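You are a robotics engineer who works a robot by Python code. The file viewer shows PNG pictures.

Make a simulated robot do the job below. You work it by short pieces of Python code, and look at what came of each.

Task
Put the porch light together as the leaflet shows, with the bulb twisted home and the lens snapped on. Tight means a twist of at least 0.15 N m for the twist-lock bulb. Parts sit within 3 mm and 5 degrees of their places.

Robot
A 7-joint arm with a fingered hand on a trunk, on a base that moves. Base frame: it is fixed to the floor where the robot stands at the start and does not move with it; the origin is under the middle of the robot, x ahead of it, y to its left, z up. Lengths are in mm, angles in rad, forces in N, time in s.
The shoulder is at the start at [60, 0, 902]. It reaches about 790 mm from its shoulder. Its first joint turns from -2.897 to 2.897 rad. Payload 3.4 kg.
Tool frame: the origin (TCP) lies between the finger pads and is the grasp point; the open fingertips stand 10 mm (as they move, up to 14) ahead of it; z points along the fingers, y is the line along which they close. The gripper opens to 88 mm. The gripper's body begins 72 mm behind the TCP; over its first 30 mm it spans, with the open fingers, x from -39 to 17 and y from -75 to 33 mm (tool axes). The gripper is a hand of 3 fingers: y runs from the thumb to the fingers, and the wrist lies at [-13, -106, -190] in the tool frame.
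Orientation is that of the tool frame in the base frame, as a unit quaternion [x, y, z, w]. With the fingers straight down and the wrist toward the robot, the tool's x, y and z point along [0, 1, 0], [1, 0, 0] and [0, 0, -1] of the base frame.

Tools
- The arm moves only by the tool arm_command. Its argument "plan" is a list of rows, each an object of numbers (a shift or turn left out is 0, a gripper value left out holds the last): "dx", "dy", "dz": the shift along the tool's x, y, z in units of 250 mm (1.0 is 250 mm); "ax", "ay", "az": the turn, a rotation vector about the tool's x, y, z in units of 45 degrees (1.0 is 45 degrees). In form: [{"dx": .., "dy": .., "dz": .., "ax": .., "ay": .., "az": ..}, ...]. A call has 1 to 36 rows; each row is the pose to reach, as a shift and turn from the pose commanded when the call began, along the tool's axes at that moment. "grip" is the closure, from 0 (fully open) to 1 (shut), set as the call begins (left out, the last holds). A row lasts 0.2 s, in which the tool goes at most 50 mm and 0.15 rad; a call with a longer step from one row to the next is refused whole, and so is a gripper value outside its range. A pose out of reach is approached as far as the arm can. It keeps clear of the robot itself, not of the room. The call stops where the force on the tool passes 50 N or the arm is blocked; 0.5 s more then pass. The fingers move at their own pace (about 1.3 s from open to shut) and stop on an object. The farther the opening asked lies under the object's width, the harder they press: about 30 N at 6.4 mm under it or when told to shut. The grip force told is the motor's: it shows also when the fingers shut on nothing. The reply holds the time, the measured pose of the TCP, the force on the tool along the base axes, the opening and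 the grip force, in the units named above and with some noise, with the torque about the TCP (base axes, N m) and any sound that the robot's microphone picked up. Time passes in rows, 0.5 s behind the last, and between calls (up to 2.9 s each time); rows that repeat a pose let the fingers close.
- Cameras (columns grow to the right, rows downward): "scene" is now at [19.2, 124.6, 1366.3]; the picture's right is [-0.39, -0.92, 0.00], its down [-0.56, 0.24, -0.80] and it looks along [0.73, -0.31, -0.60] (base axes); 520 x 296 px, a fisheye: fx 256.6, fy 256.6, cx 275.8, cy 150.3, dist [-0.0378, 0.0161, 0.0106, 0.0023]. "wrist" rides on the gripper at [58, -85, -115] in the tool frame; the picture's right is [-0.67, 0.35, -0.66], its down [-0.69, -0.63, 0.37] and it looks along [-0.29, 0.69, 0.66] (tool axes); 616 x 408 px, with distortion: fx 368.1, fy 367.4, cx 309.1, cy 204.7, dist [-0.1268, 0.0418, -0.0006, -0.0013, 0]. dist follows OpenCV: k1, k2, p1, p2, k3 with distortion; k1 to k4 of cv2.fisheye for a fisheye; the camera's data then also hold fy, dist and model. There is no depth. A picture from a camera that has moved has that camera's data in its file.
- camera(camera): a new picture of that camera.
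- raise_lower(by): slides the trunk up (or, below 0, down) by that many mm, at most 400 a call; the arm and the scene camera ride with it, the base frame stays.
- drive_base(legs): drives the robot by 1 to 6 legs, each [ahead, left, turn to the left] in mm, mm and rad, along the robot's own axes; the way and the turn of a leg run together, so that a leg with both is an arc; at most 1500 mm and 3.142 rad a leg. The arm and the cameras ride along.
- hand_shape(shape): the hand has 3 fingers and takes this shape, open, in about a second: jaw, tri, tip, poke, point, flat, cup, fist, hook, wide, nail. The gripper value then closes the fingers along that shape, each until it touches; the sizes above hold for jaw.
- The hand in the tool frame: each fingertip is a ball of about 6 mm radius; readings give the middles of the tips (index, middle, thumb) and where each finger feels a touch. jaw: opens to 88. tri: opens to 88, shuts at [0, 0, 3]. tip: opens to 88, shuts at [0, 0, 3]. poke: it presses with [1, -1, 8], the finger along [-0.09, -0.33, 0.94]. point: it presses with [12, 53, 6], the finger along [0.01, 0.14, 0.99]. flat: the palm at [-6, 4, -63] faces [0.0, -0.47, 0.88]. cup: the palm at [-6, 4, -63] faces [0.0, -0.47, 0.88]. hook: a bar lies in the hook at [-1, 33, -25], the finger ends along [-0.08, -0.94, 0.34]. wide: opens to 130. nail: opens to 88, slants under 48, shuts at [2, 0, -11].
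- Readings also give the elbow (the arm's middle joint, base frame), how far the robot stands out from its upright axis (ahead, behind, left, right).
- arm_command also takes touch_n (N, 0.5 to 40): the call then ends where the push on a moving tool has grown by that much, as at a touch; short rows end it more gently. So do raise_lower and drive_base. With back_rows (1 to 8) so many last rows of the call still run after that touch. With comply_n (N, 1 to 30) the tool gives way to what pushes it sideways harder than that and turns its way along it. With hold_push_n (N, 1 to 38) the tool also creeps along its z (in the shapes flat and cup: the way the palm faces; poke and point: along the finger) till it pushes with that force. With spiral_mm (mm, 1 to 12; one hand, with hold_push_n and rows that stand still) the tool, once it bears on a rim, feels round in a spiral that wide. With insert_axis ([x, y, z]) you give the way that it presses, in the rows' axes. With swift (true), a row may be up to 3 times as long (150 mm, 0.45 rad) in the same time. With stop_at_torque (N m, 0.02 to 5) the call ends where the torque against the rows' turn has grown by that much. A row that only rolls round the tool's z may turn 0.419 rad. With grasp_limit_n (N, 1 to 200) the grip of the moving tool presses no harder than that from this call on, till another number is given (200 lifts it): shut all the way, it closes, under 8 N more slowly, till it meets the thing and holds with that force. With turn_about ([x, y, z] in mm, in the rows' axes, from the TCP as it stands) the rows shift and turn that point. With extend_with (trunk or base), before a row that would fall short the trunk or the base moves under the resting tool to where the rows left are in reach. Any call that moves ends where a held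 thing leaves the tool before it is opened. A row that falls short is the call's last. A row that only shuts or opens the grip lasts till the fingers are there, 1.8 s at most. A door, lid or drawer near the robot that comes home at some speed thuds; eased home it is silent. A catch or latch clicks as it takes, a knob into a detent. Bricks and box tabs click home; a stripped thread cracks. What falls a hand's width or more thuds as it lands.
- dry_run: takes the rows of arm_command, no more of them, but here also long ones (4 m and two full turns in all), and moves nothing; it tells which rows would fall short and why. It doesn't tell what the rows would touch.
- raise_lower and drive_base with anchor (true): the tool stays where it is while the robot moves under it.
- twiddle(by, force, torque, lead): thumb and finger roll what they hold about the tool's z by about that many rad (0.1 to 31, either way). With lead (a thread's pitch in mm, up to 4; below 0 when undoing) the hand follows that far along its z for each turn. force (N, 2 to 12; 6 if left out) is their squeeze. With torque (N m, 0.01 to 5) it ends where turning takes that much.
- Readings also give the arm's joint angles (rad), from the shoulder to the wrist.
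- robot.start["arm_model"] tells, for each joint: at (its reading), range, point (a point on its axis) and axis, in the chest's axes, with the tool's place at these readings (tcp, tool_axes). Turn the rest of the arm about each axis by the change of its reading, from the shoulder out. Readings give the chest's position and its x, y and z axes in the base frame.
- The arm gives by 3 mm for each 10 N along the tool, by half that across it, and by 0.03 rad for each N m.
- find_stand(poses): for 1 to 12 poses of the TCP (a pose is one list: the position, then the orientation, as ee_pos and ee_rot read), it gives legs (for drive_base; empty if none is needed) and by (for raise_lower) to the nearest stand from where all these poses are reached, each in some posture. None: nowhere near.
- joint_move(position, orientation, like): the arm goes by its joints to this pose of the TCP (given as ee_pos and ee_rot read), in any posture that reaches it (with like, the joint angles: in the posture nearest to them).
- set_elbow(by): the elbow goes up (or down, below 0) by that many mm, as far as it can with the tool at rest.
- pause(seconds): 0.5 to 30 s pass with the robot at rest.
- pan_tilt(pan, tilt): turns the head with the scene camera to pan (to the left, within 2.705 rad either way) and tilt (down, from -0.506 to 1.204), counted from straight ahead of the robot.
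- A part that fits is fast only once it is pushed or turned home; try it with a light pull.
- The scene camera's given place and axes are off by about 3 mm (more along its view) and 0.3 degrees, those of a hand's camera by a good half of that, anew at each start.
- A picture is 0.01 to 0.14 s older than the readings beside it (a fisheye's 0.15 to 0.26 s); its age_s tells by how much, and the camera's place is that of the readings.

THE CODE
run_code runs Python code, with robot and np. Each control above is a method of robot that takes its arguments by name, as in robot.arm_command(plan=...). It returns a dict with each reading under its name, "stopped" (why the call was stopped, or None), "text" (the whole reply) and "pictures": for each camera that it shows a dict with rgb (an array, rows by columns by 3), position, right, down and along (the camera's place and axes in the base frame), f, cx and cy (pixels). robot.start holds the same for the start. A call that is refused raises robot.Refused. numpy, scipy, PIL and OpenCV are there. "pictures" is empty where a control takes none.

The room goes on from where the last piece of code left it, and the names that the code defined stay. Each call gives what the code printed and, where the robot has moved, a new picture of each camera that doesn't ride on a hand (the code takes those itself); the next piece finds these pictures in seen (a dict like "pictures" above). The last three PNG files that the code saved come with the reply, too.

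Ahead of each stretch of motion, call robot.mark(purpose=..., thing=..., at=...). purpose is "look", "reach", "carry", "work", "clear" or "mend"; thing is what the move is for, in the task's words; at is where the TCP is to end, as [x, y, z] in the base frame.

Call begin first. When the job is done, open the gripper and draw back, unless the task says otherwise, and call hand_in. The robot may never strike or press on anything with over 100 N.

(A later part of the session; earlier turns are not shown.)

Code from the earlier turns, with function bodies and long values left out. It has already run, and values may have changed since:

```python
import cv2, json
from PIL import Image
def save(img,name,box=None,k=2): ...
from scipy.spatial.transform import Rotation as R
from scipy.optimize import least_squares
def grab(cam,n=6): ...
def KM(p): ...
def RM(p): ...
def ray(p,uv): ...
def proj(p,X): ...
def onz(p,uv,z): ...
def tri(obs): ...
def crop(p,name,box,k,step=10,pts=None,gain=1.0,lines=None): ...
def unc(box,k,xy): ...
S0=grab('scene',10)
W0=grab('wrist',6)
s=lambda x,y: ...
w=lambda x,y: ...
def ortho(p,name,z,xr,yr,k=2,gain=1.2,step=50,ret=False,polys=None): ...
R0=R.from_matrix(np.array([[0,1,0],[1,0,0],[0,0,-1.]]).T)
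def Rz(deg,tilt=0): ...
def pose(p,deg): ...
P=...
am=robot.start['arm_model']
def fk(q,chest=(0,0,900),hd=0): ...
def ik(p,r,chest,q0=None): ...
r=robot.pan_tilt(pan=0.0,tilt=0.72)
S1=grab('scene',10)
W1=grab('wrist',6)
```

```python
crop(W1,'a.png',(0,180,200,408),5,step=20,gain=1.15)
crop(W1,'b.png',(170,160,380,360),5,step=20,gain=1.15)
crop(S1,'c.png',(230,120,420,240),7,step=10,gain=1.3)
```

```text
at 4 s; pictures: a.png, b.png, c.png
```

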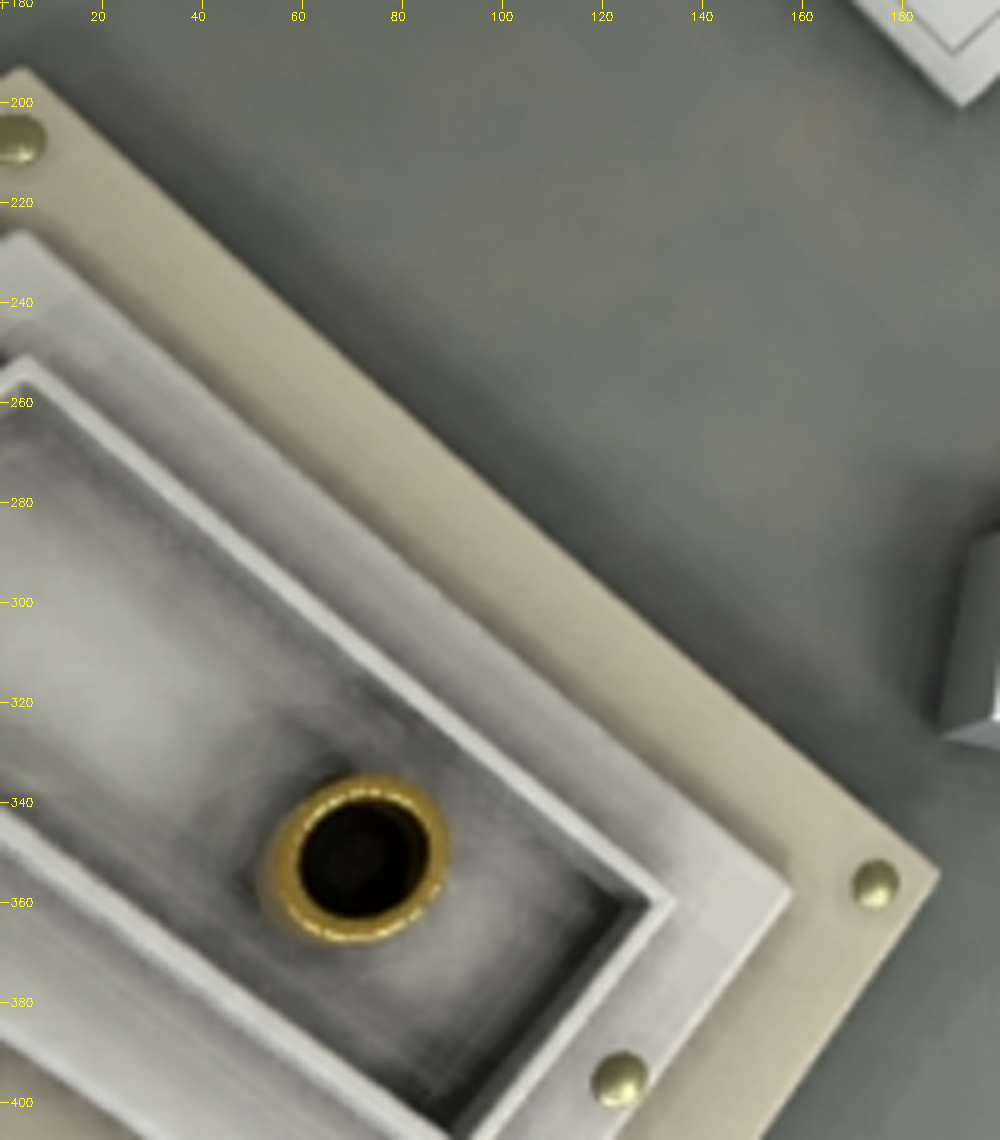

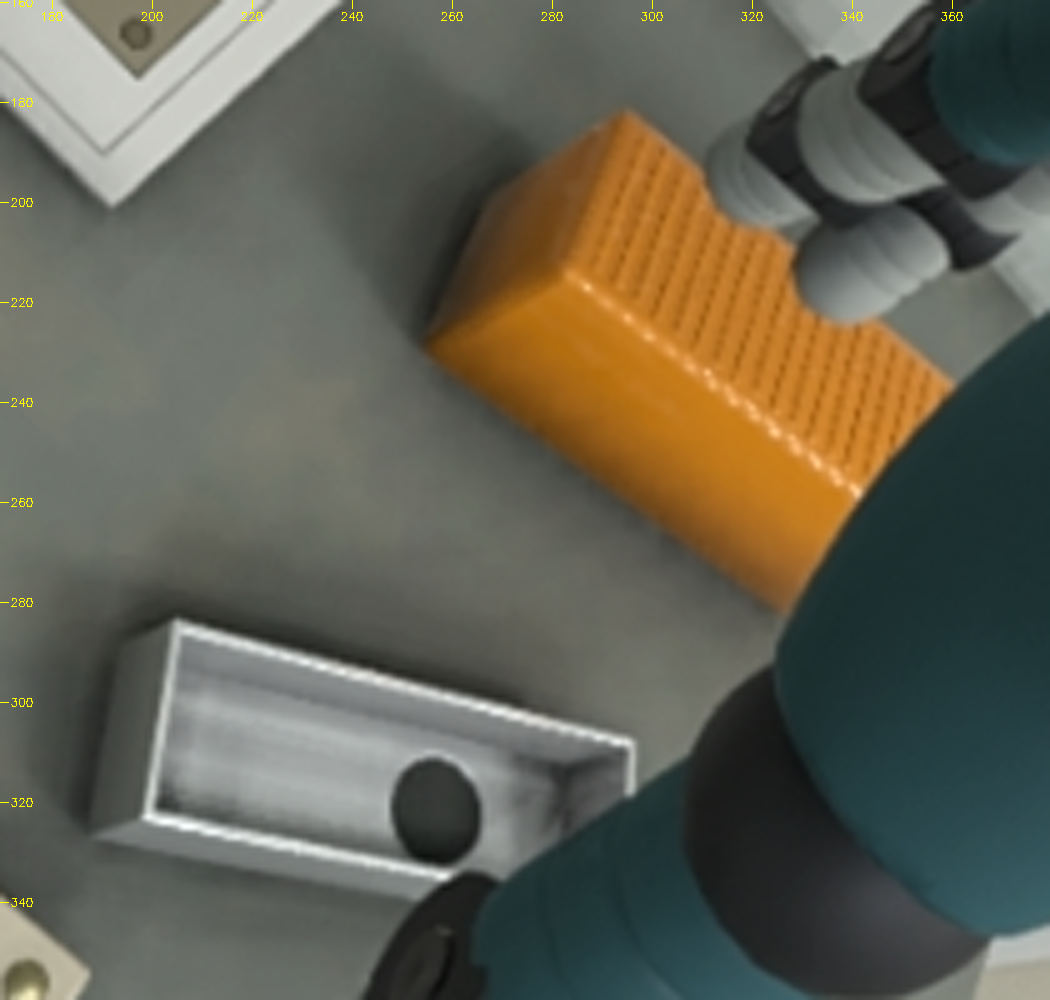

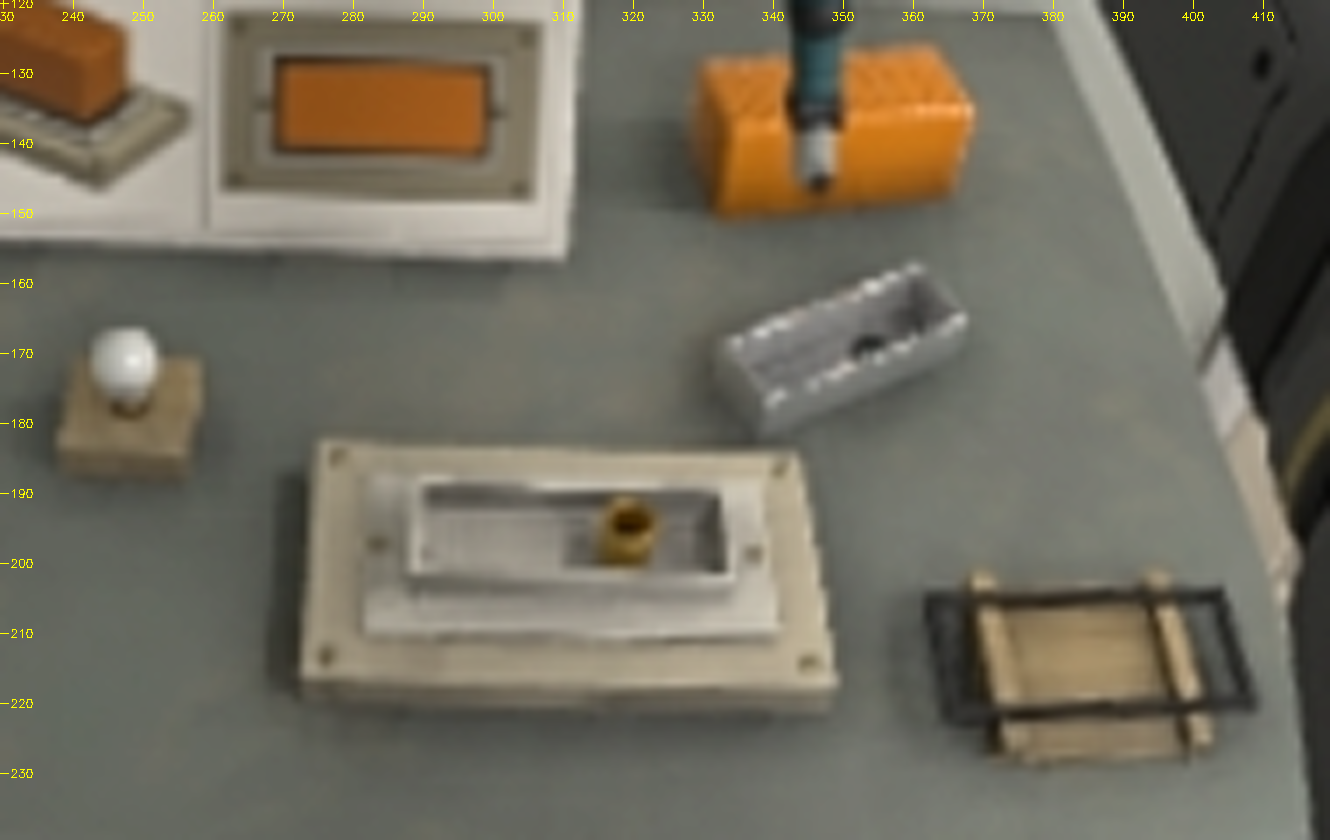

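```python
crop(S1,'a.png',(175,50,320,160),9,step=0,gain=1.3)
crop(W1,'b.png',(240,0,420,90),7,step=0,gain=1.15)
crop(W0,'c.png',(130,0,270,130),8,step=10,gain=1.3)
```

```text
at 4 s; pictures: a.png, b.png, c.png
```

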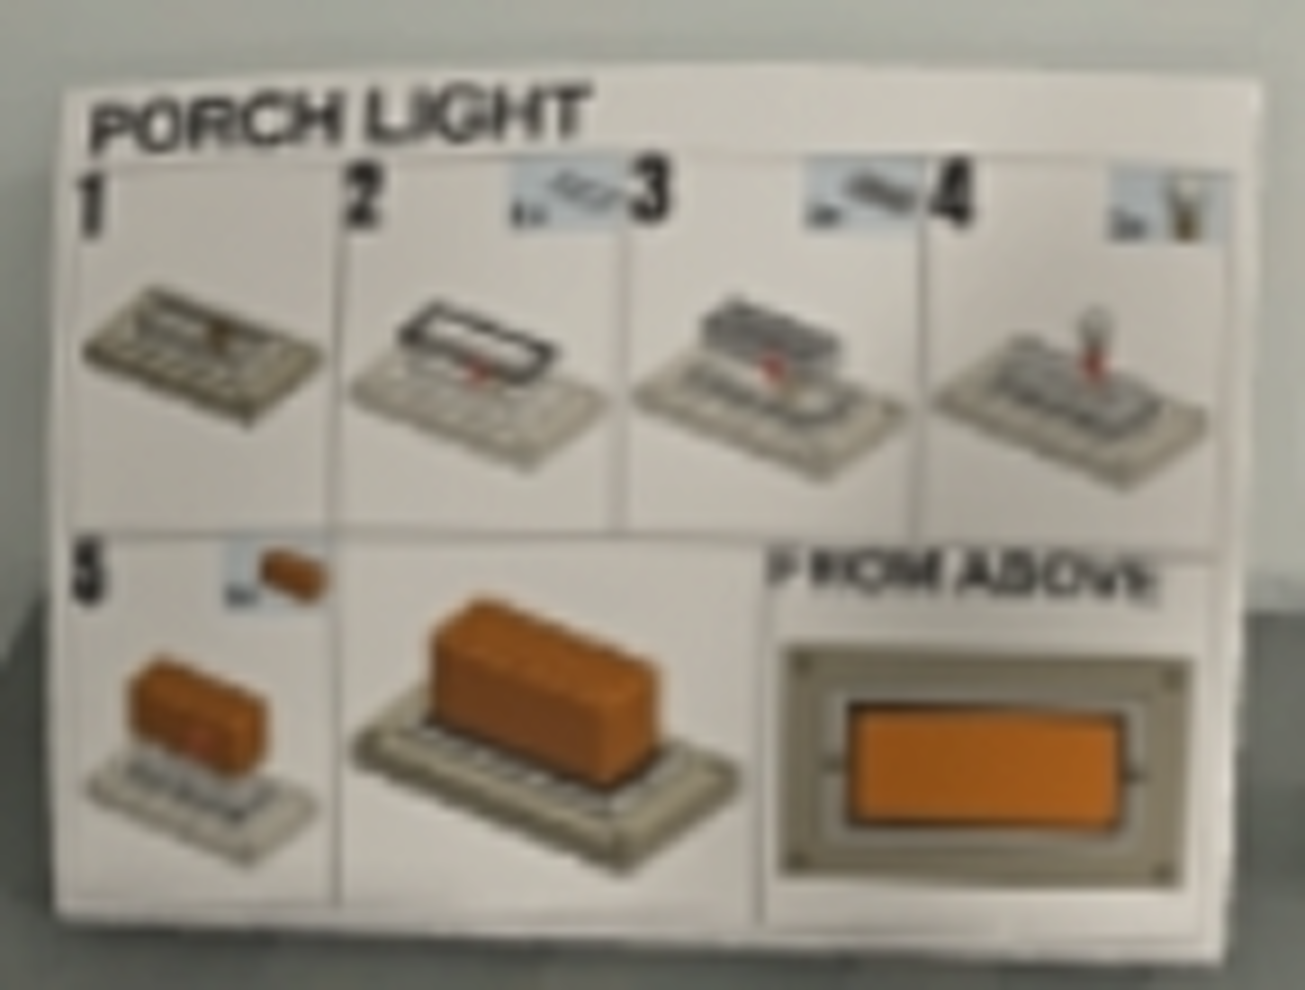

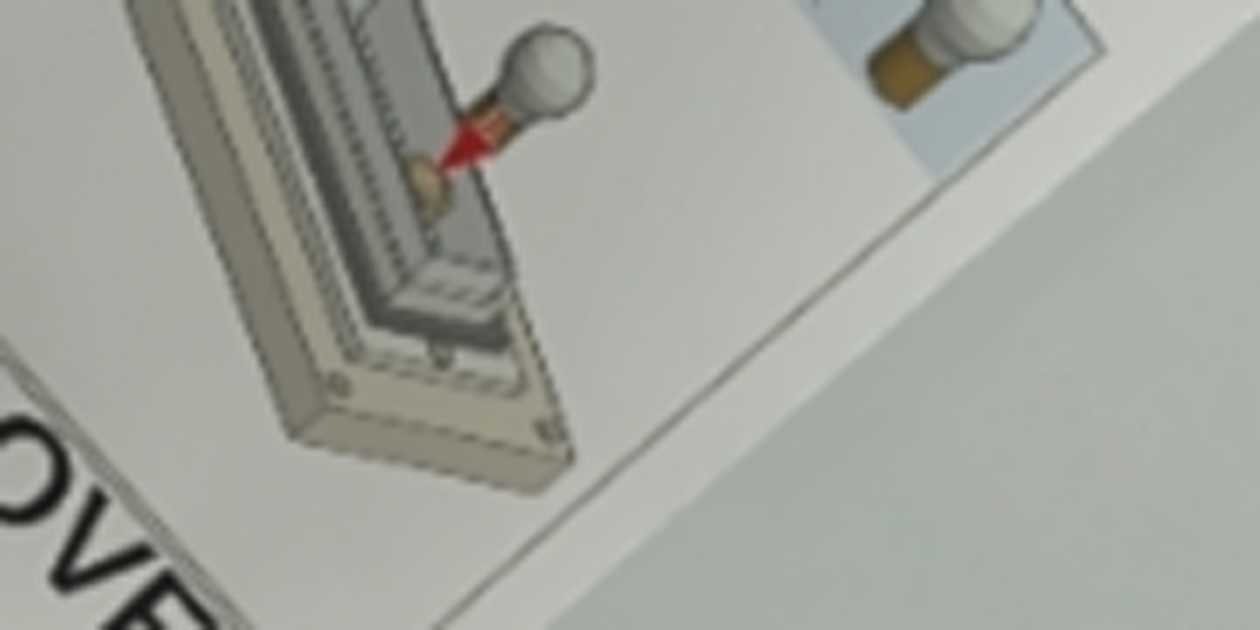

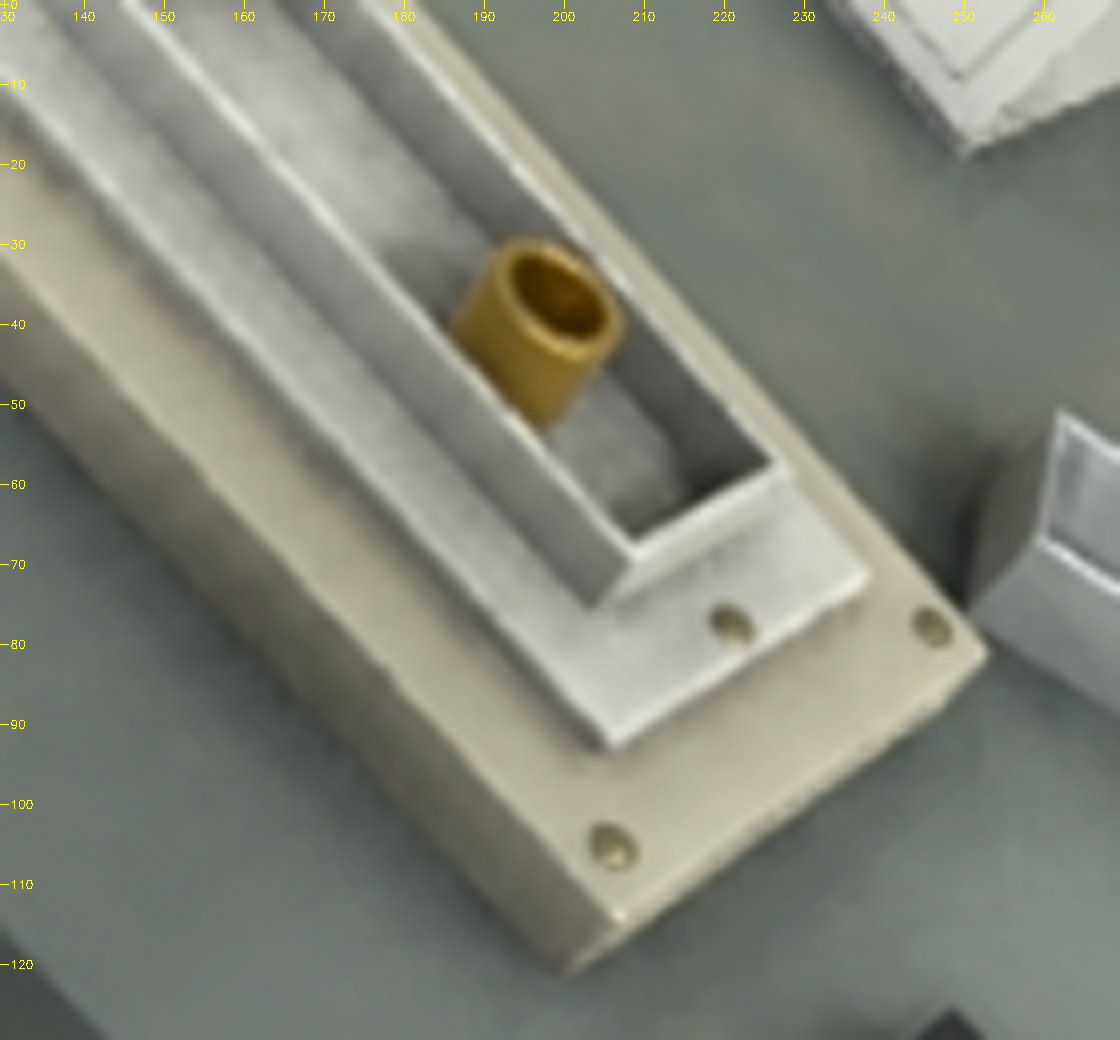

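```python
w0c=lambda x,y:unc((130,0),8,(x,y)); w1a=lambda x,y:unc((0,180),5,(x,y)); w1b=lambda x,y:unc((170,160),5,(x,y)); s1=lambda x,y:unc((230,120),7,(x,y))
OBS={
'board BR screw':[(W0,w0c(932,627)),(W1,w1a(875,883)),(S1,s1(781,468))],
'board BR corner':[(W0,w0c(989,654)),(W1,w1a(941,874)),(S1,s1(798,452))],
'plate BR':[(W0,w0c(871,575)),(W1,w1a(795,891))],
'plate screw R':[(W0,w0c(732,625)),(W1,w1a(619,1079)),(S1,s1(753,552))],
'rim BR':[(W0,w0c(789,466)),(W1,w1a(677,902))],
'rim BR in':[(W0,w0c(772,463)),(W1,w1a(649,900))],
'socket':[(W0,w0c(559,297)),(W1,w1a(364,857)),(S1,s1(631,520))],
'rim FR':[(W0,w0c(634,562)),(S1,s1(735,580))],
'board FR screw':[(W0,w0c(612,846)),(S1,s1(809,662))],
'board BL screw':[(W1,w1a(18,139)),(S1,s1(338,457))],
'leaflet BR':[(W0,w0c(967,152)),(W1,w1a(963,107)),(S1,s1(567,260))],
'refl BL':[(W0,w0c(1060,408)),(W1,w1b(175,619)),(S1,s1(724,343))],
'refl FL':[(W0,w0c(1038,541)),(W1,w1b(143,820)),(S1,s1(766,402))],
'refl FL bot':[(W0,w0c(968,610)),(W1,w1b(90,836))],
'refl BR':[(W0,w(753,357)),(W1,w1b(635,741)),(S1,s1(918,263))],
'refl FR':[(W0,w(752,421)),(S1,s1(968,320))],
'lens FL bot':[(W0,w(637,190)),(W1,w1b(423,348)),(S1,s1(718,216))],
'lens BL top':[(W0,w(743,69)),(W1,w1b(627,108)),(S1,s1(703,60))],
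'lens FL top':[(W0,w(718,112)),(W1,w1b(563,271))],
'lens FR bot':[(W0,w(833,388)),(S1,s1(953,195))],
'gasket BL':[(W0,w(477,505)),(S1,s1(923,592))],
'gasket FL':[(W0,w(374,596)),(S1,s1(945,722))],
'gasket FR':[(W0,w(674,912)),(S1,s1(1256,709))],
'bulb':[(S0,s(117,452)),(S1,s1(125,361))],
}
for n,o in OBS.items(): print(n,tri(o), tri(o[:2]) if len(o)>2 else '')
print(S1['position'],W1['position'])
```

```text
board BR screw (array([793.2, 108.1, 837.5]), [1.4, 1.3, 2.2]) (array([792.3, 107.5, 836.8]), [0.7, 0.7])
board BR corner (array([801.3,  99. , 836.7]), [1.7, 1.6, 2.9]) (array([800.2,  98.2, 835.8]), [0.7, 0.7])
plate BR (array([782.6, 119.4, 842.2]), [0.5, 0.5]) 
plate screw R (array([747.8, 127. , 843.5]), [1.2, 1.8, 2.7]) (array([746.7, 125.9, 843.4]), [0.5, 0.5])
rim BR (array([768.1, 137.5, 856.3]), [0.9, 0.9]) 
rim BR in (array([766.6, 140.2, 855. ]), [0.3, 0.3]) 
socket (array([750.1, 176.5, 861.3]), [1.2, 1.1, 2.1]) (array([749.3, 175.9, 860.5]), [0.2, 0.2])
rim FR (array([730.8, 140.3, 851.5]), [0.4, 0.4]) 
board FR screw (array([706.1, 112.8, 832. ]), [0.8, 0.8]) 
board BL screw (array([800.7, 280.4, 840.9]), [1.8, 1.8]) 
leaflet BR (array([931.7, 178.5, 820.4]), [1.0, 1.1, 2.1]) (array([930.8, 178.3, 819.8]), [0.1, 0.1])
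refl BL (array([857.8, 123. , 843.2]), [1.1, 0.4, 1.1]) (array([857.6, 123. , 842.5]), [0.6, 0.6])
refl FL (array([825.9, 108.1, 841.6]), [0.8, 1.8, 2.4]) (array([824.7, 107.1, 841.9]), [0.6, 0.6])
refl FL bot (array([824.1, 107.6, 821.2]), [0.7, 0.7]) 
refl BR (array([903.5,  25.1, 844. ]), [1.2, 1.1, 1.9]) (array([902.6,  24.7, 843.6]), [0.6, 0.6])
refl FR (array([873. ,   9.5, 841.1]), [0.3, 0.3]) 
lens FL bot (array([958.8, 105.5, 822.8]), [1.0, 1.0, 1.9]) (array([958. , 105.5, 822.1]), [0.0, 0.0])
lens BL top (array([1011. ,  111.6,  872.2]), [2.2, 1.0, 3.0]) (array([1010. ,  112.1,  871.1]), [0.8, 0.8])
lens FL top (array([959. , 104.5, 873.1]), [0.0, 0.0]) 
lens FR bot (array([977.2, -15.9, 821.2]), [1.2, 1.2]) 
gasket BL (array([737.5,  60.6, 829.5]), [0.4, 0.4]) 
gasket FL (array([679.9,  63.6, 827.1]), [0.2, 0.2]) 
gasket FR (array([672.8, -67.3, 827.5]), [0.8, 0.8]) 
bulb (array([828.7, 361.7, 867.5]), [2.1, 2.1]) 
[ 350.7  288.9 1360.1] [ 706.5  203.6 1150.3]
at 4 s; pictures: none, as the robot has not moved
```

```python
from scipy.ndimage import map_coordinates, gaussian_filter
PR=dict(zt=820.,bx=748.,by=195.,ba=-2.7,boardL=194.,boardW=102.,zb=836.,plateL=148.,plateW=76.,zp=842.,rimL=113.,rimW=42.,rimT=2.2,zr=855.,sx=0.,sy=-19.,zs=861.,sR=9.5,sr=7.,
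 gx=703.,gy=-3.,ga=-2.5,gL=128.,gW=56.,gT=6.,zg=831.,gH=3.,
 fx=863.5,fy=66.,fa=24.7,fL=108.,fW=35.5,zf=843.,fT=1.5,hx=0.,hy=-19.,hR=10.5,
 lx=993.,ly=49.,la=8.,lL=122.,lW=52.,zl=872.)
for c in 'ws':
    for k in range(6): PR[c+str(k)]=0.
for k in range(3): PR['o%d'%k]=0.
def camc(p,P):
    q=dict(p); c='s' if p['model']=='fisheye' else 'w'; M=RM(p)
    pos=p['position']+np.array([P[c+'0'],P[c+'1'],P[c+'2']])@M
    M=R.from_rotvec(np.radians([P[c+'3'],P[c+'4'],P[c+'5']])).as_matrix()@M
    if p.get('first'):
        Q=R.from_euler('z',P['o2'],degrees=True).as_matrix(); pos=Q@pos+[P['o0'],P['o1'],0]; M=M@Q.T
    q['position']=pos; q['right'],q['down'],q['along']=M; return q
S0['first']=W0['first']=True
def rect(cx,cy,a,L,W,z):
    c,s_=np.cos(np.radians(a)),np.sin(np.radians(a)); loc=np.array([[-W/2,L/2],[-W/2,-L/2],[W/2,-L/2],[W/2,L/2]])  # FL FR BR BL
    return np.c_[loc@np.array([[c,s_],[-s_,c]])+[cx,cy],np.full(4,z)]
def loc2(cx,cy,a,x,y):
    c,s_=np.cos(np.radians(a)),np.sin(np.radians(a)); return cx+c*x-s_*y, cy+s_*x+c*y
def shapes(P):
    g=lambda *k:[P[i] for i in k]; B=g('bx','by','ba'); G=g('gx','gy','ga'); F=g('fx','fy','fa'); Ln=g('lx','ly','la')
    return dict(board=rect(*B,*g('boardL','boardW','zb')),board0=rect(*B,*g('boardL','boardW','zt')),plate=rect(*B,*g('plateL','plateW','zp')),
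     rim=rect(*B,*g('rimL','rimW','zr')),rim0=rect(*B,*g('rimL','rimW','zp')),rimi=rect(*B,P['rimL']-2*P['rimT'],P['rimW']-2*P['rimT'],P['zr']),
     gas=rect(*G,*g('gL','gW','zg')),gas0=rect(*G,P['gL'],P['gW'],P['zg']-P['gH']),gasi=rect(*G,P['gL']-2*P['gT'],P['gW']-2*P['gT'],P['zg']),gasi0=rect(*G,P['gL']-2*P['gT'],P['gW']-2*P['gT'],P['zg']-P['gH']),
     ref=rect(*F,*g('fL','fW','zf')),ref0=rect(*F,*g('fL','fW','zt')),refi=rect(*F,P['fL']-2*P['fT'],P['fW']-2*P['fT'],P['zf']),
     lens=rect(*Ln,*g('lL','lW','zl')),lens0=rect(*Ln,*g('lL','lW','zt')),
     sock=(*loc2(*B,P['sx'],P['sy']),P['zs'],P['sR']),socki=(*loc2(*B,P['sx'],P['sy']),P['zs'],P['sr']),hole=(*loc2(*F,P['hx'],P['hy']),P['zt']+1.0,P['hR']))
SIDE={'F':(0,1),'R':(1,2),'B':(2,3),'L':(3,0)}
def epts(SH,name,side,t):
    s_=SH[name]; t=np.array(t)
    if side=='C': return np.c_[s_[0]+s_[3]*np.cos(2*np.pi*t),s_[1]+s_[3]*np.sin(2*np.pi*t),np.full(len(t),s_[2])]
    if side[0]=='V': a=s_[int(side[1])]; b=SH[name+'0'][int(side[1])]
    else: a,b=s_[SIDE[side][0]],s_[SIDE[side][1]]
    return a+(b-a)*t[:,None]
def overlay(p,name,box,k,names,P=None,gain=1.25,SH=None):
    P=P or PR; SH=SH or shapes(P); q=camc(p,P); Ls=[]
    for n in names:
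        if isinstance(SH[n],tuple): Ls.append(proj(q,epts(SH,n,'C',np.linspace(0,1,40))))
        else:
            for sd in 'FRBL': Ls.append(proj(q,epts(SH,n,sd,np.linspace(0,1,12))))
    crop(p,name,box,k,step=20,gain=gain,lines=Ls)
overlay(W0,'a.png',(130,0,380,240),5,['board','plate','rim','rimi','sock','socki','gas','gasi','ref','lens','lens0'])
overlay(W1,'b.png',(0,160,380,408),3.5,['board','plate','rim','rimi','sock','socki','ref','hole','lens','lens0'])
overlay(S1,'c.png',(230,120,420,240),7,['board','plate','rim','sock','gas','gasi','ref','lens','lens0'])
```

```text
at 4 s; pictures: a.png, b.png, c.png
```

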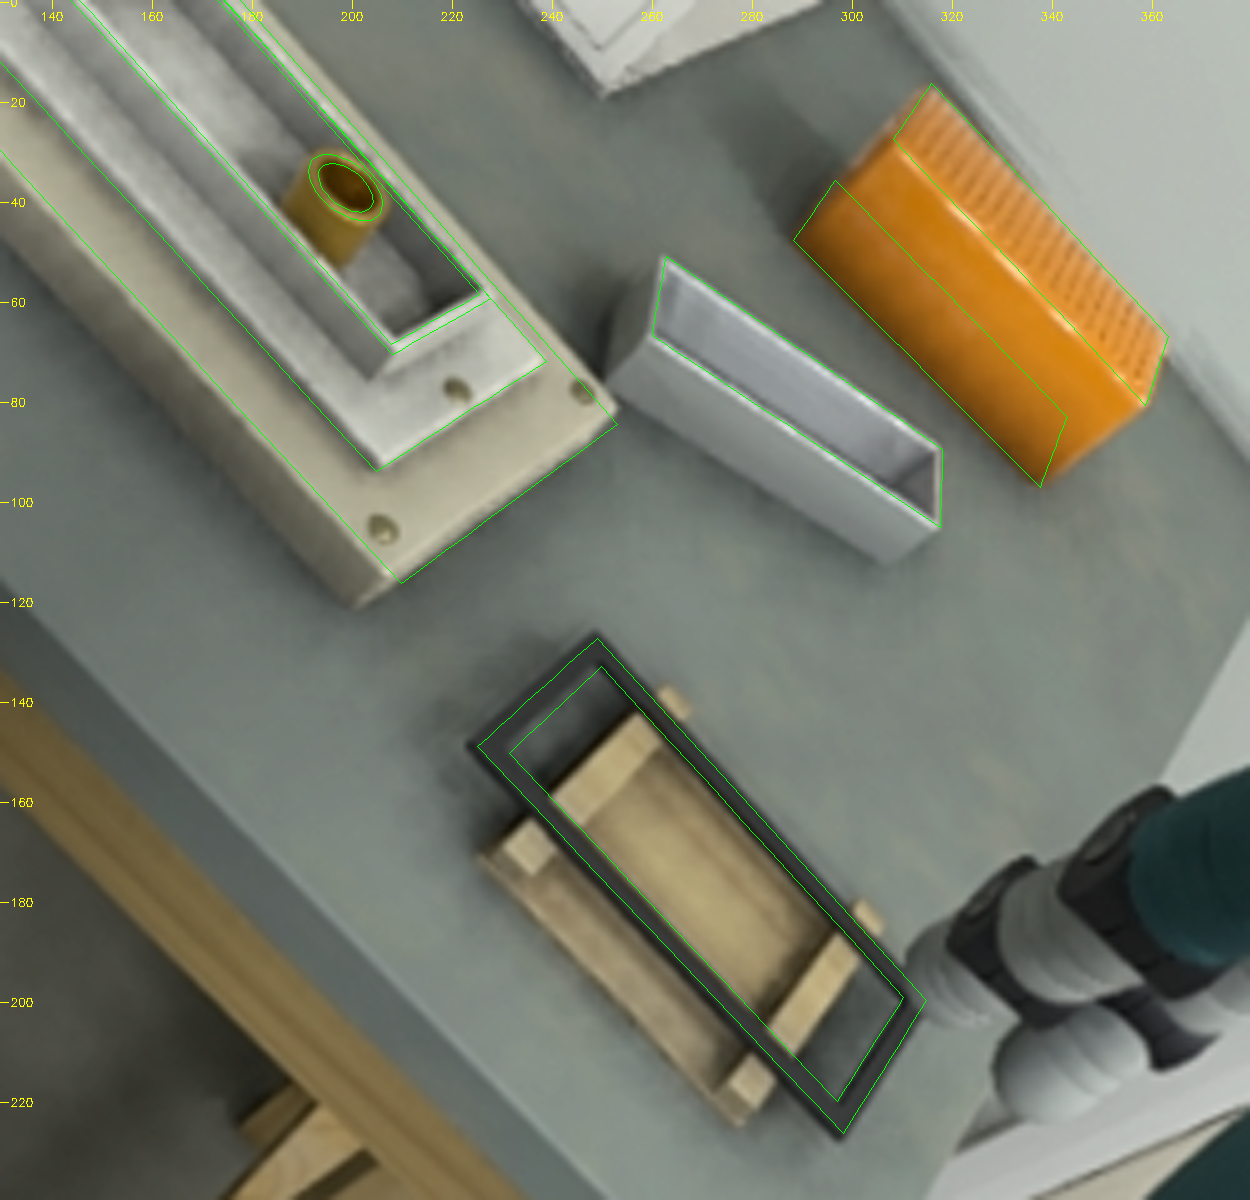

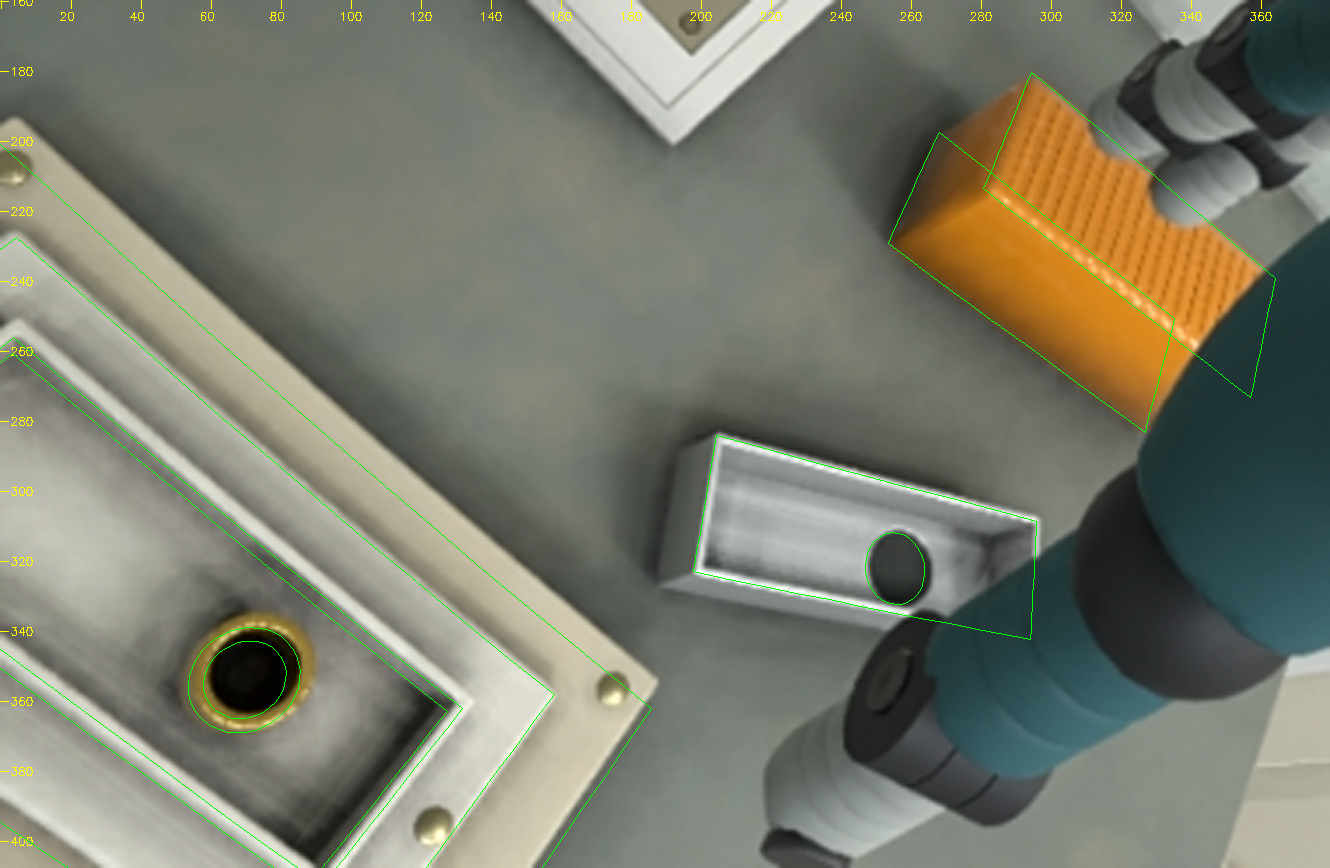

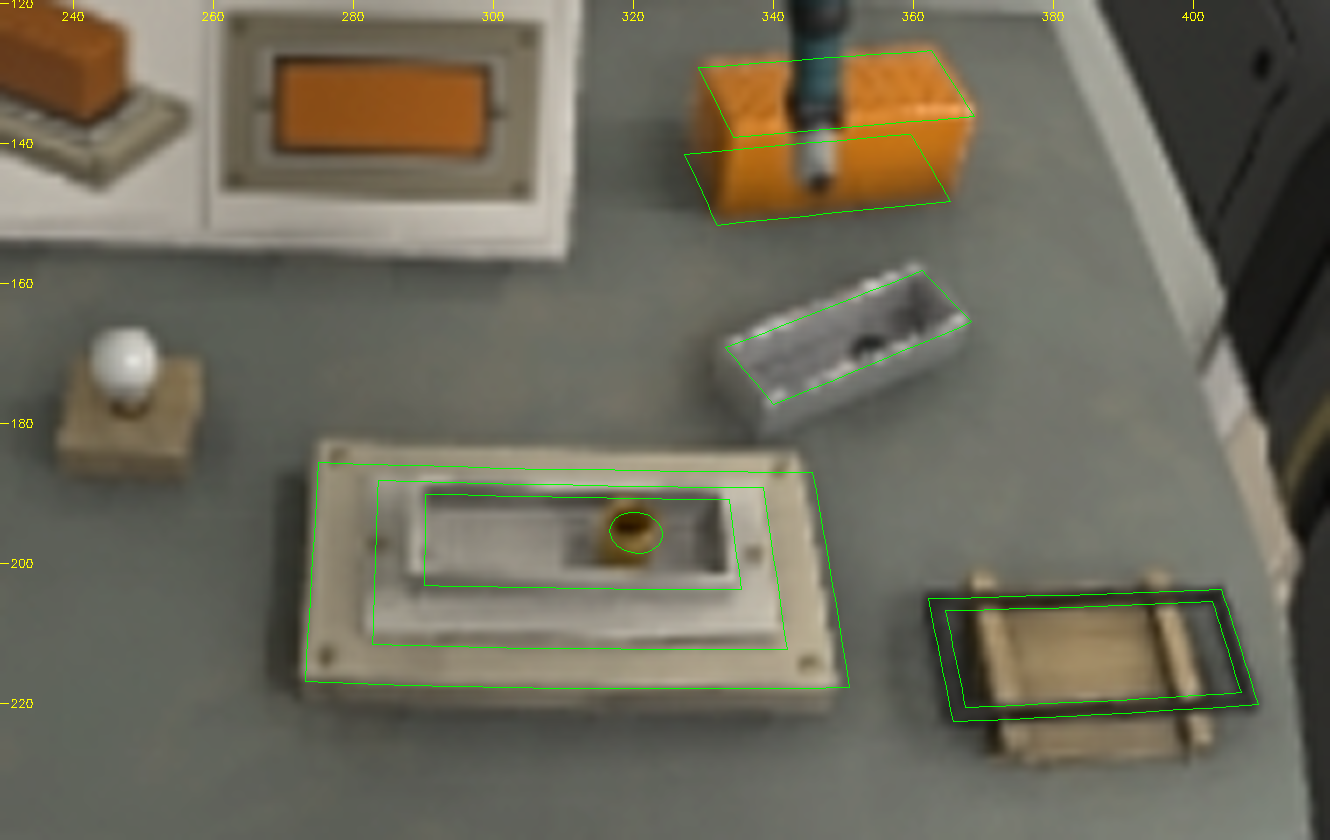

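```python
CO=[(W0,'board',2,w0c(989,654)),(W1,'board',2,w1a(941,874)),(S1,'board',2,s1(798,452)),(W1,'board',3,w1a(22,64)),(S1,'board',3,s1(318,439)),(W0,'board',1,w0c(618,920)),(S1,'board',1,s1(838,687)),(S1,'board',0,s1(300,678)),(W0,'board0',1,w0c(570,975)),
(W0,'plate',2,w0c(871,575)),(W1,'plate',2,w1a(795,891)),(W1,'plate',3,w1a(22,228)),(W0,'plate',1,w0c(612,745)),(S1,'plate',1,s1(779,636)),(S1,'plate',0,s1(362,632)),
(W0,'rim',2,w0c(789,466)),(W1,'rim',2,w1a(677,902)),(W1,'rim',3,w1a(24,352)),(W0,'rim',1,w0c(634,562)),(S1,'rim',1,s1(735,580)),(S1,'rim',0,s1(408,577)),(W0,'rim0',1,w0c(592,609)),(W0,'rimi',2,w0c(772,463)),(W1,'rimi',2,w1a(649,900)),(W0,'rimi',1,w0c(634,543)),(W1,'rimi',3,w1a(24,380)),
(W0,'sock',None,w0c(559,297)),(W1,'sock',None,w1a(364,857)),(S1,'sock',None,s1(631,520)),(W1,'hole',None,w1b(436,811)),
(W0,'ref',3,w0c(1060,408)),(W1,'ref',3,w1b(175,619)),(W0,'ref',0,w0c(1038,541)),(W1,'ref',0,w1b(143,820)),(W0,'ref0',0,w0c(968,610)),(W1,'ref0',0,w1b(90,836)),(W0,'ref',2,w(753,357)),(W1,'ref',2,w1b(635,741)),(W0,'ref',1,w(752,421)),(S1,'ref',1,s1(968,320)),(S1,'ref',3,s1(724,343)),
(W0,'lens0',0,w(637,190)),(W1,'lens0',0,w1b(423,348)),(W0,'lens',3,w(743,69)),(W1,'lens',3,w1b(627,108)),(W0,'lens',0,w(718,112)),(W1,'lens',0,w1b(563,271)),(W0,'lens0',1,w(833,388)),(S1,'lens0',1,s1(953,195)),(W0,'lens',2,w(935,272)),
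(W0,'gas',3,w(477,505)),(S1,'gas',3,s1(923,592)),(W0,'gas0',0,w(374,596)),(S1,'gas0',0,s1(945,722)),(W0,'gas0',1,w(674,912)),(S1,'gas',1,s1(1256,707)),(S1,'gas',2,s1(1225,589))]
SIG={**{'w%d'%k:1.2 for k in range(3)},**{'w%d'%k:.15 for k in range(3,6)},**{'s%d'%k:3 for k in range(3)},**{'s%d'%k:.3 for k in range(3,6)},'o0':.7,'o1':.7,'o2':.07}
def solve(resfun,keys,P=None,sig={},show=True):
    P=dict(P or PR); P0=dict(P)
    def f(x):
        P.update(zip(keys,x)); pr=[(P[k]-(0 if k in SIG and k not in sig else P0[k]))/sig.get(k,SIG.get(k,5.)) for k in keys]
        return np.r_[resfun(P),pr]
    s_=least_squares(f,[P[k] for k in keys],loss='soft_l1',f_scale=1.5); f(s_.x)
    sd=np.sqrt(np.diag(np.linalg.inv(s_.jac.T@s_.jac)))
    if show: print(' '.join('%s=%.2f(%.2f)'%(k,P[k],e) for k,e in zip(keys,sd))); print('rms',np.sqrt(np.mean(s_.fun**2)))
    return P
def cres(P):
    SH=shapes(P); C={id(p):camc(p,P) for p in (W0,W1,S1)}
    return np.concatenate([(proj(C[id(p)],SH[n][:3] if i is None else SH[n][i])[0]-uv)/.5 for p,n,i,uv in CO])
PR=solve(cres,list(PR))
def findedges(p,specs,P,rad=2.0,SHf=None,mask=None):
    SH=(SHf or shapes)(P); q=camc(p,P); img=p['rgb'].astype(float); out=[]
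    for sp in specs:
        n,sd,pol=sp[:3]; t0,t1=sp[3:5] if len(sp)>3 else ((0,1) if sd=='C' else (.06,.94))
        e=proj(q,epts(SH,n,sd,np.linspace(t0,t1,20))); ln=np.linalg.norm(np.diff(e,axis=0),axis=1).sum()
        t=np.linspace(t0,t1,int(np.clip(ln/3,4,24))); a=proj(q,epts(SH,n,sd,t)); d=proj(q,epts(SH,n,sd,t+1e-3))-a; d/=np.linalg.norm(d,axis=1)[:,None]
        nr=np.c_[d[:,1],-d[:,0]]; cen=proj(q,SH[n][:3] if sd=='C' else SH[n].mean(0))[0]; nr*=np.sign(((a-cen)*nr).sum(1))[:,None]
        o=np.arange(-rad-.5,rad+.51,.1); T=[];U=[];N=[]
        for ti,ai,ni,di in zip(t,a,nr,d):
            if not(3<ai[0]<img.shape[1]-4 and 3<ai[1]<img.shape[0]-4): continue
            if mask is not None and mask[int(ai[1]),int(ai[0])]: continue
            pts=ai+o[:,None,None]*ni+np.array([-1,0,1])[None,:,None]*di
            pr=np.stack([map_coordinates(img[...,c],[pts[...,1],pts[...,0]],order=1).mean(1) for c in range(3)],1)
            g=pr[10:]-pr[:-10]
            if pol=='o': g=-(g[:,0]-g[:,2])
            elif pol==0: g=np.linalg.norm(g,axis=1)
            else: g=-pol*g.mean(1)     # pol=+1: brighter inside
            g=gaussian_filter(g,3); j=np.argmax(g)
            if j<2 or j>len(g)-3 or g[j]<3: continue
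            T.append(ti);U.append(ai+o[j+5]*ni);N.append(ni)
        if T: out.append((p,n,sd,np.array(T),np.array(U),np.array(N)))
    return out
def eres(E,P,SHf=None):
    SH=(SHf or shapes)(P); C={}; out=[]
    for p,n,sd,T,U,N in E:
        if id(p) not in C: C[id(p)]=camc(p,P)
        out.append(((proj(C[id(p)],epts(SH,n,sd,T))-U)*N).sum(1)/(.25*np.sqrt(max(len(T),4)/4)))
    return np.concatenate(out)
SP=[(W0,[('board','F',1),('board','R',1),('board','B',1,.05,.5),('plate','R',1),('plate','F',1),('rim','F',1),('rimi','F',-1),('rimi','B',-1),('rimi','R',-1),('rim0','F',-1),('socki','C',-1),('gas0','F',-1),('gas','B',-1),('gas','L',-1),('gasi','F',1),('gasi0','B',1),('gasi0','L',1),('gasi','R',1),('gas','R',-1,.05,.7),('ref','B',1),('ref','R',1),('ref','L',1),('ref0','F',1),('lens0','F','o'),('lens','B','o'),('lens','R','o')]),
(W1,[('board','B',1),('board','R',1),('plate','B',1,.05,.4),('plate','B',1,.8,.97),('plate','R',1),('plate','F',1),('rim','B',1),('rim','R',1),('rimi','B',-1),('rimi','R',-1),('rimi','F',-1),('socki','C',-1),('sock','C','o',.75,1.1),('ref','B',1),('ref','L',1),('ref','F',1,.05,.55),('refi','L',-1),('refi','F',-1,.05,.55),('refi','B',-1),('hole','C',-1),('lens0','F','o',.05,.85),('lens','B','o',.8,.97)]),
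(S1,[('board','B',1),('board','R',1),('board','L',1),('board','F',1),('plate','F',1),('rim','F',1),('rimi','B',-1),('rimi','R',-1),('gas0','F',-1),('gas','B',-1),('gas','R',-1),('gasi','F',1),('gasi0','B',1),('gasi0','R',1),('lens0','F','o'),('lens','B','o',.05,.35),('lens','B','o',.7,.95),('lens','R','o')])]
for it in range(2):
    E=sum([findedges(p,sp,PR) for p,sp in SP],[])
    PR=solve(lambda P:np.r_[eres(E,P),.4*cres(P)],list(PR),show=it==1)
overlay(W0,'a.png',(130,0,380,240),5,['board','plate','rim','rimi','sock','socki','gas','gasi','ref','lens','lens0'])
overlay(W1,'b.png',(0,160,380,408),3.5,['board','plate','rim','rimi','sock','socki','ref','hole','lens','lens0'])
```

```text
zt=821.31(1.38) bx=750.66(1.12) by=196.34(1.20) ba=-2.95(0.15) boardL=190.56(0.65) boardW=109.43(0.66) zb=836.51(1.28) plateL=149.67(0.64) plateW=72.81(0.70) zp=842.11(1.29) rimL=115.84(0.52) rimW=42.65(0.63) rimT=2.60(0.23) zr=855.60(1.23) sx=-0.08(0.48) sy=-20.14(0.32) zs=861.00(1.38) sR=9.50(5.00) sr=7.00(5.00) gx=701.73(2.05) gy=-2.71(1.43) ga=-2.98(0.38) gL=130.15(1.05) gW=57.26(1.59) gT=6.00(5.00) zg=832.75(2.23) gH=1.47(1.65) fx=864.00(1.24) fy=66.03(1.32) fa=24.95(0.33) fL=108.51(0.65) fW=36.50(0.51) zf=843.02(1.34) fT=1.50(5.00) hx=-0.18(0.65) hy=-19.19(0.77) hR=10.50(5.00) lx=992.62(1.57) ly=47.91(1.40) la=7.93(0.52) lL=122.26(0.85) lW=50.03(1.02) zl=872.72(1.46) w0=-0.29(1.06) w1=0.04(1.06) w2=0.02(1.04) w3=-0.04(0.11) w4=-0.02(0.11) w5=-0.12(0.12) s0=1.22(2.22) s1=0.17(2.24) s2=0.46(2.17) s3=0.15(0.20) s4=0.02(0.18) s5=0.20(0.20) o0=-0.06(0.65) o1=-0.05(0.62) o2=-0.03(0.05)
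rms 0.49415519175018263
zt=820.91(1.20) bx=751.18(1.07) by=195.24(1.16) ba=-2.67(0.13) boardL=191.33(0.54) boardW=110.58(0.27) zb=836.85(1.10) plateL=150.22(0.48) plateW=73.90(0.18) zp=842.68(1.09) rimL=116.11(0.43) rimW=44.00(0.17) rimT=2.72(0.08) zr=856.20(1.08) sx=0.14(0.13) sy=-19.84(0.21) zs=861.30(1.11) sR=10.45(0.11) sr=7.78(0.08) gx=699.87(1.54) gy=-2.07(1.25) ga=-2.67(0.19) gL=129.72(0.61) gW=58.47(0.35) gT=6.79(0.17) zg=836.55(1.53) gH=2.45(0.27) fx=864.99(1.17) fy=65.43(1.25) fa=25.15(0.18) fL=109.16(0.43) fW=36.77(0.19) zf=843.84(1.19) fT=2.17(0.10) hx=-0.13(0.24) hy=-20.36(0.36) hR=11.22(0.15) lx=993.64(1.34) ly=47.72(1.36) la=8.17(0.28) lL=121.60(0.84) lW=49.56(0.75) zl=874.09(1.31) w0=-0.27(1.03) w1=-0.23(1.05) w2=0.05(1.01) w3=-0.10(0.09) w4=-0.21(0.09) w5=0.02(0.10) s0=1.68(1.88) s1=0.81(1.58) s2=-0.32(1.70) s3=0.07(0.10) s4=-0.01(0.15) s5=0.34(0.12) o0=-0.14(0.64) o1=0.28(0.65) o2=-0.06(0.06)
rms 0.5156007154334217
at 4 s; pictures: a.png, b.png
```

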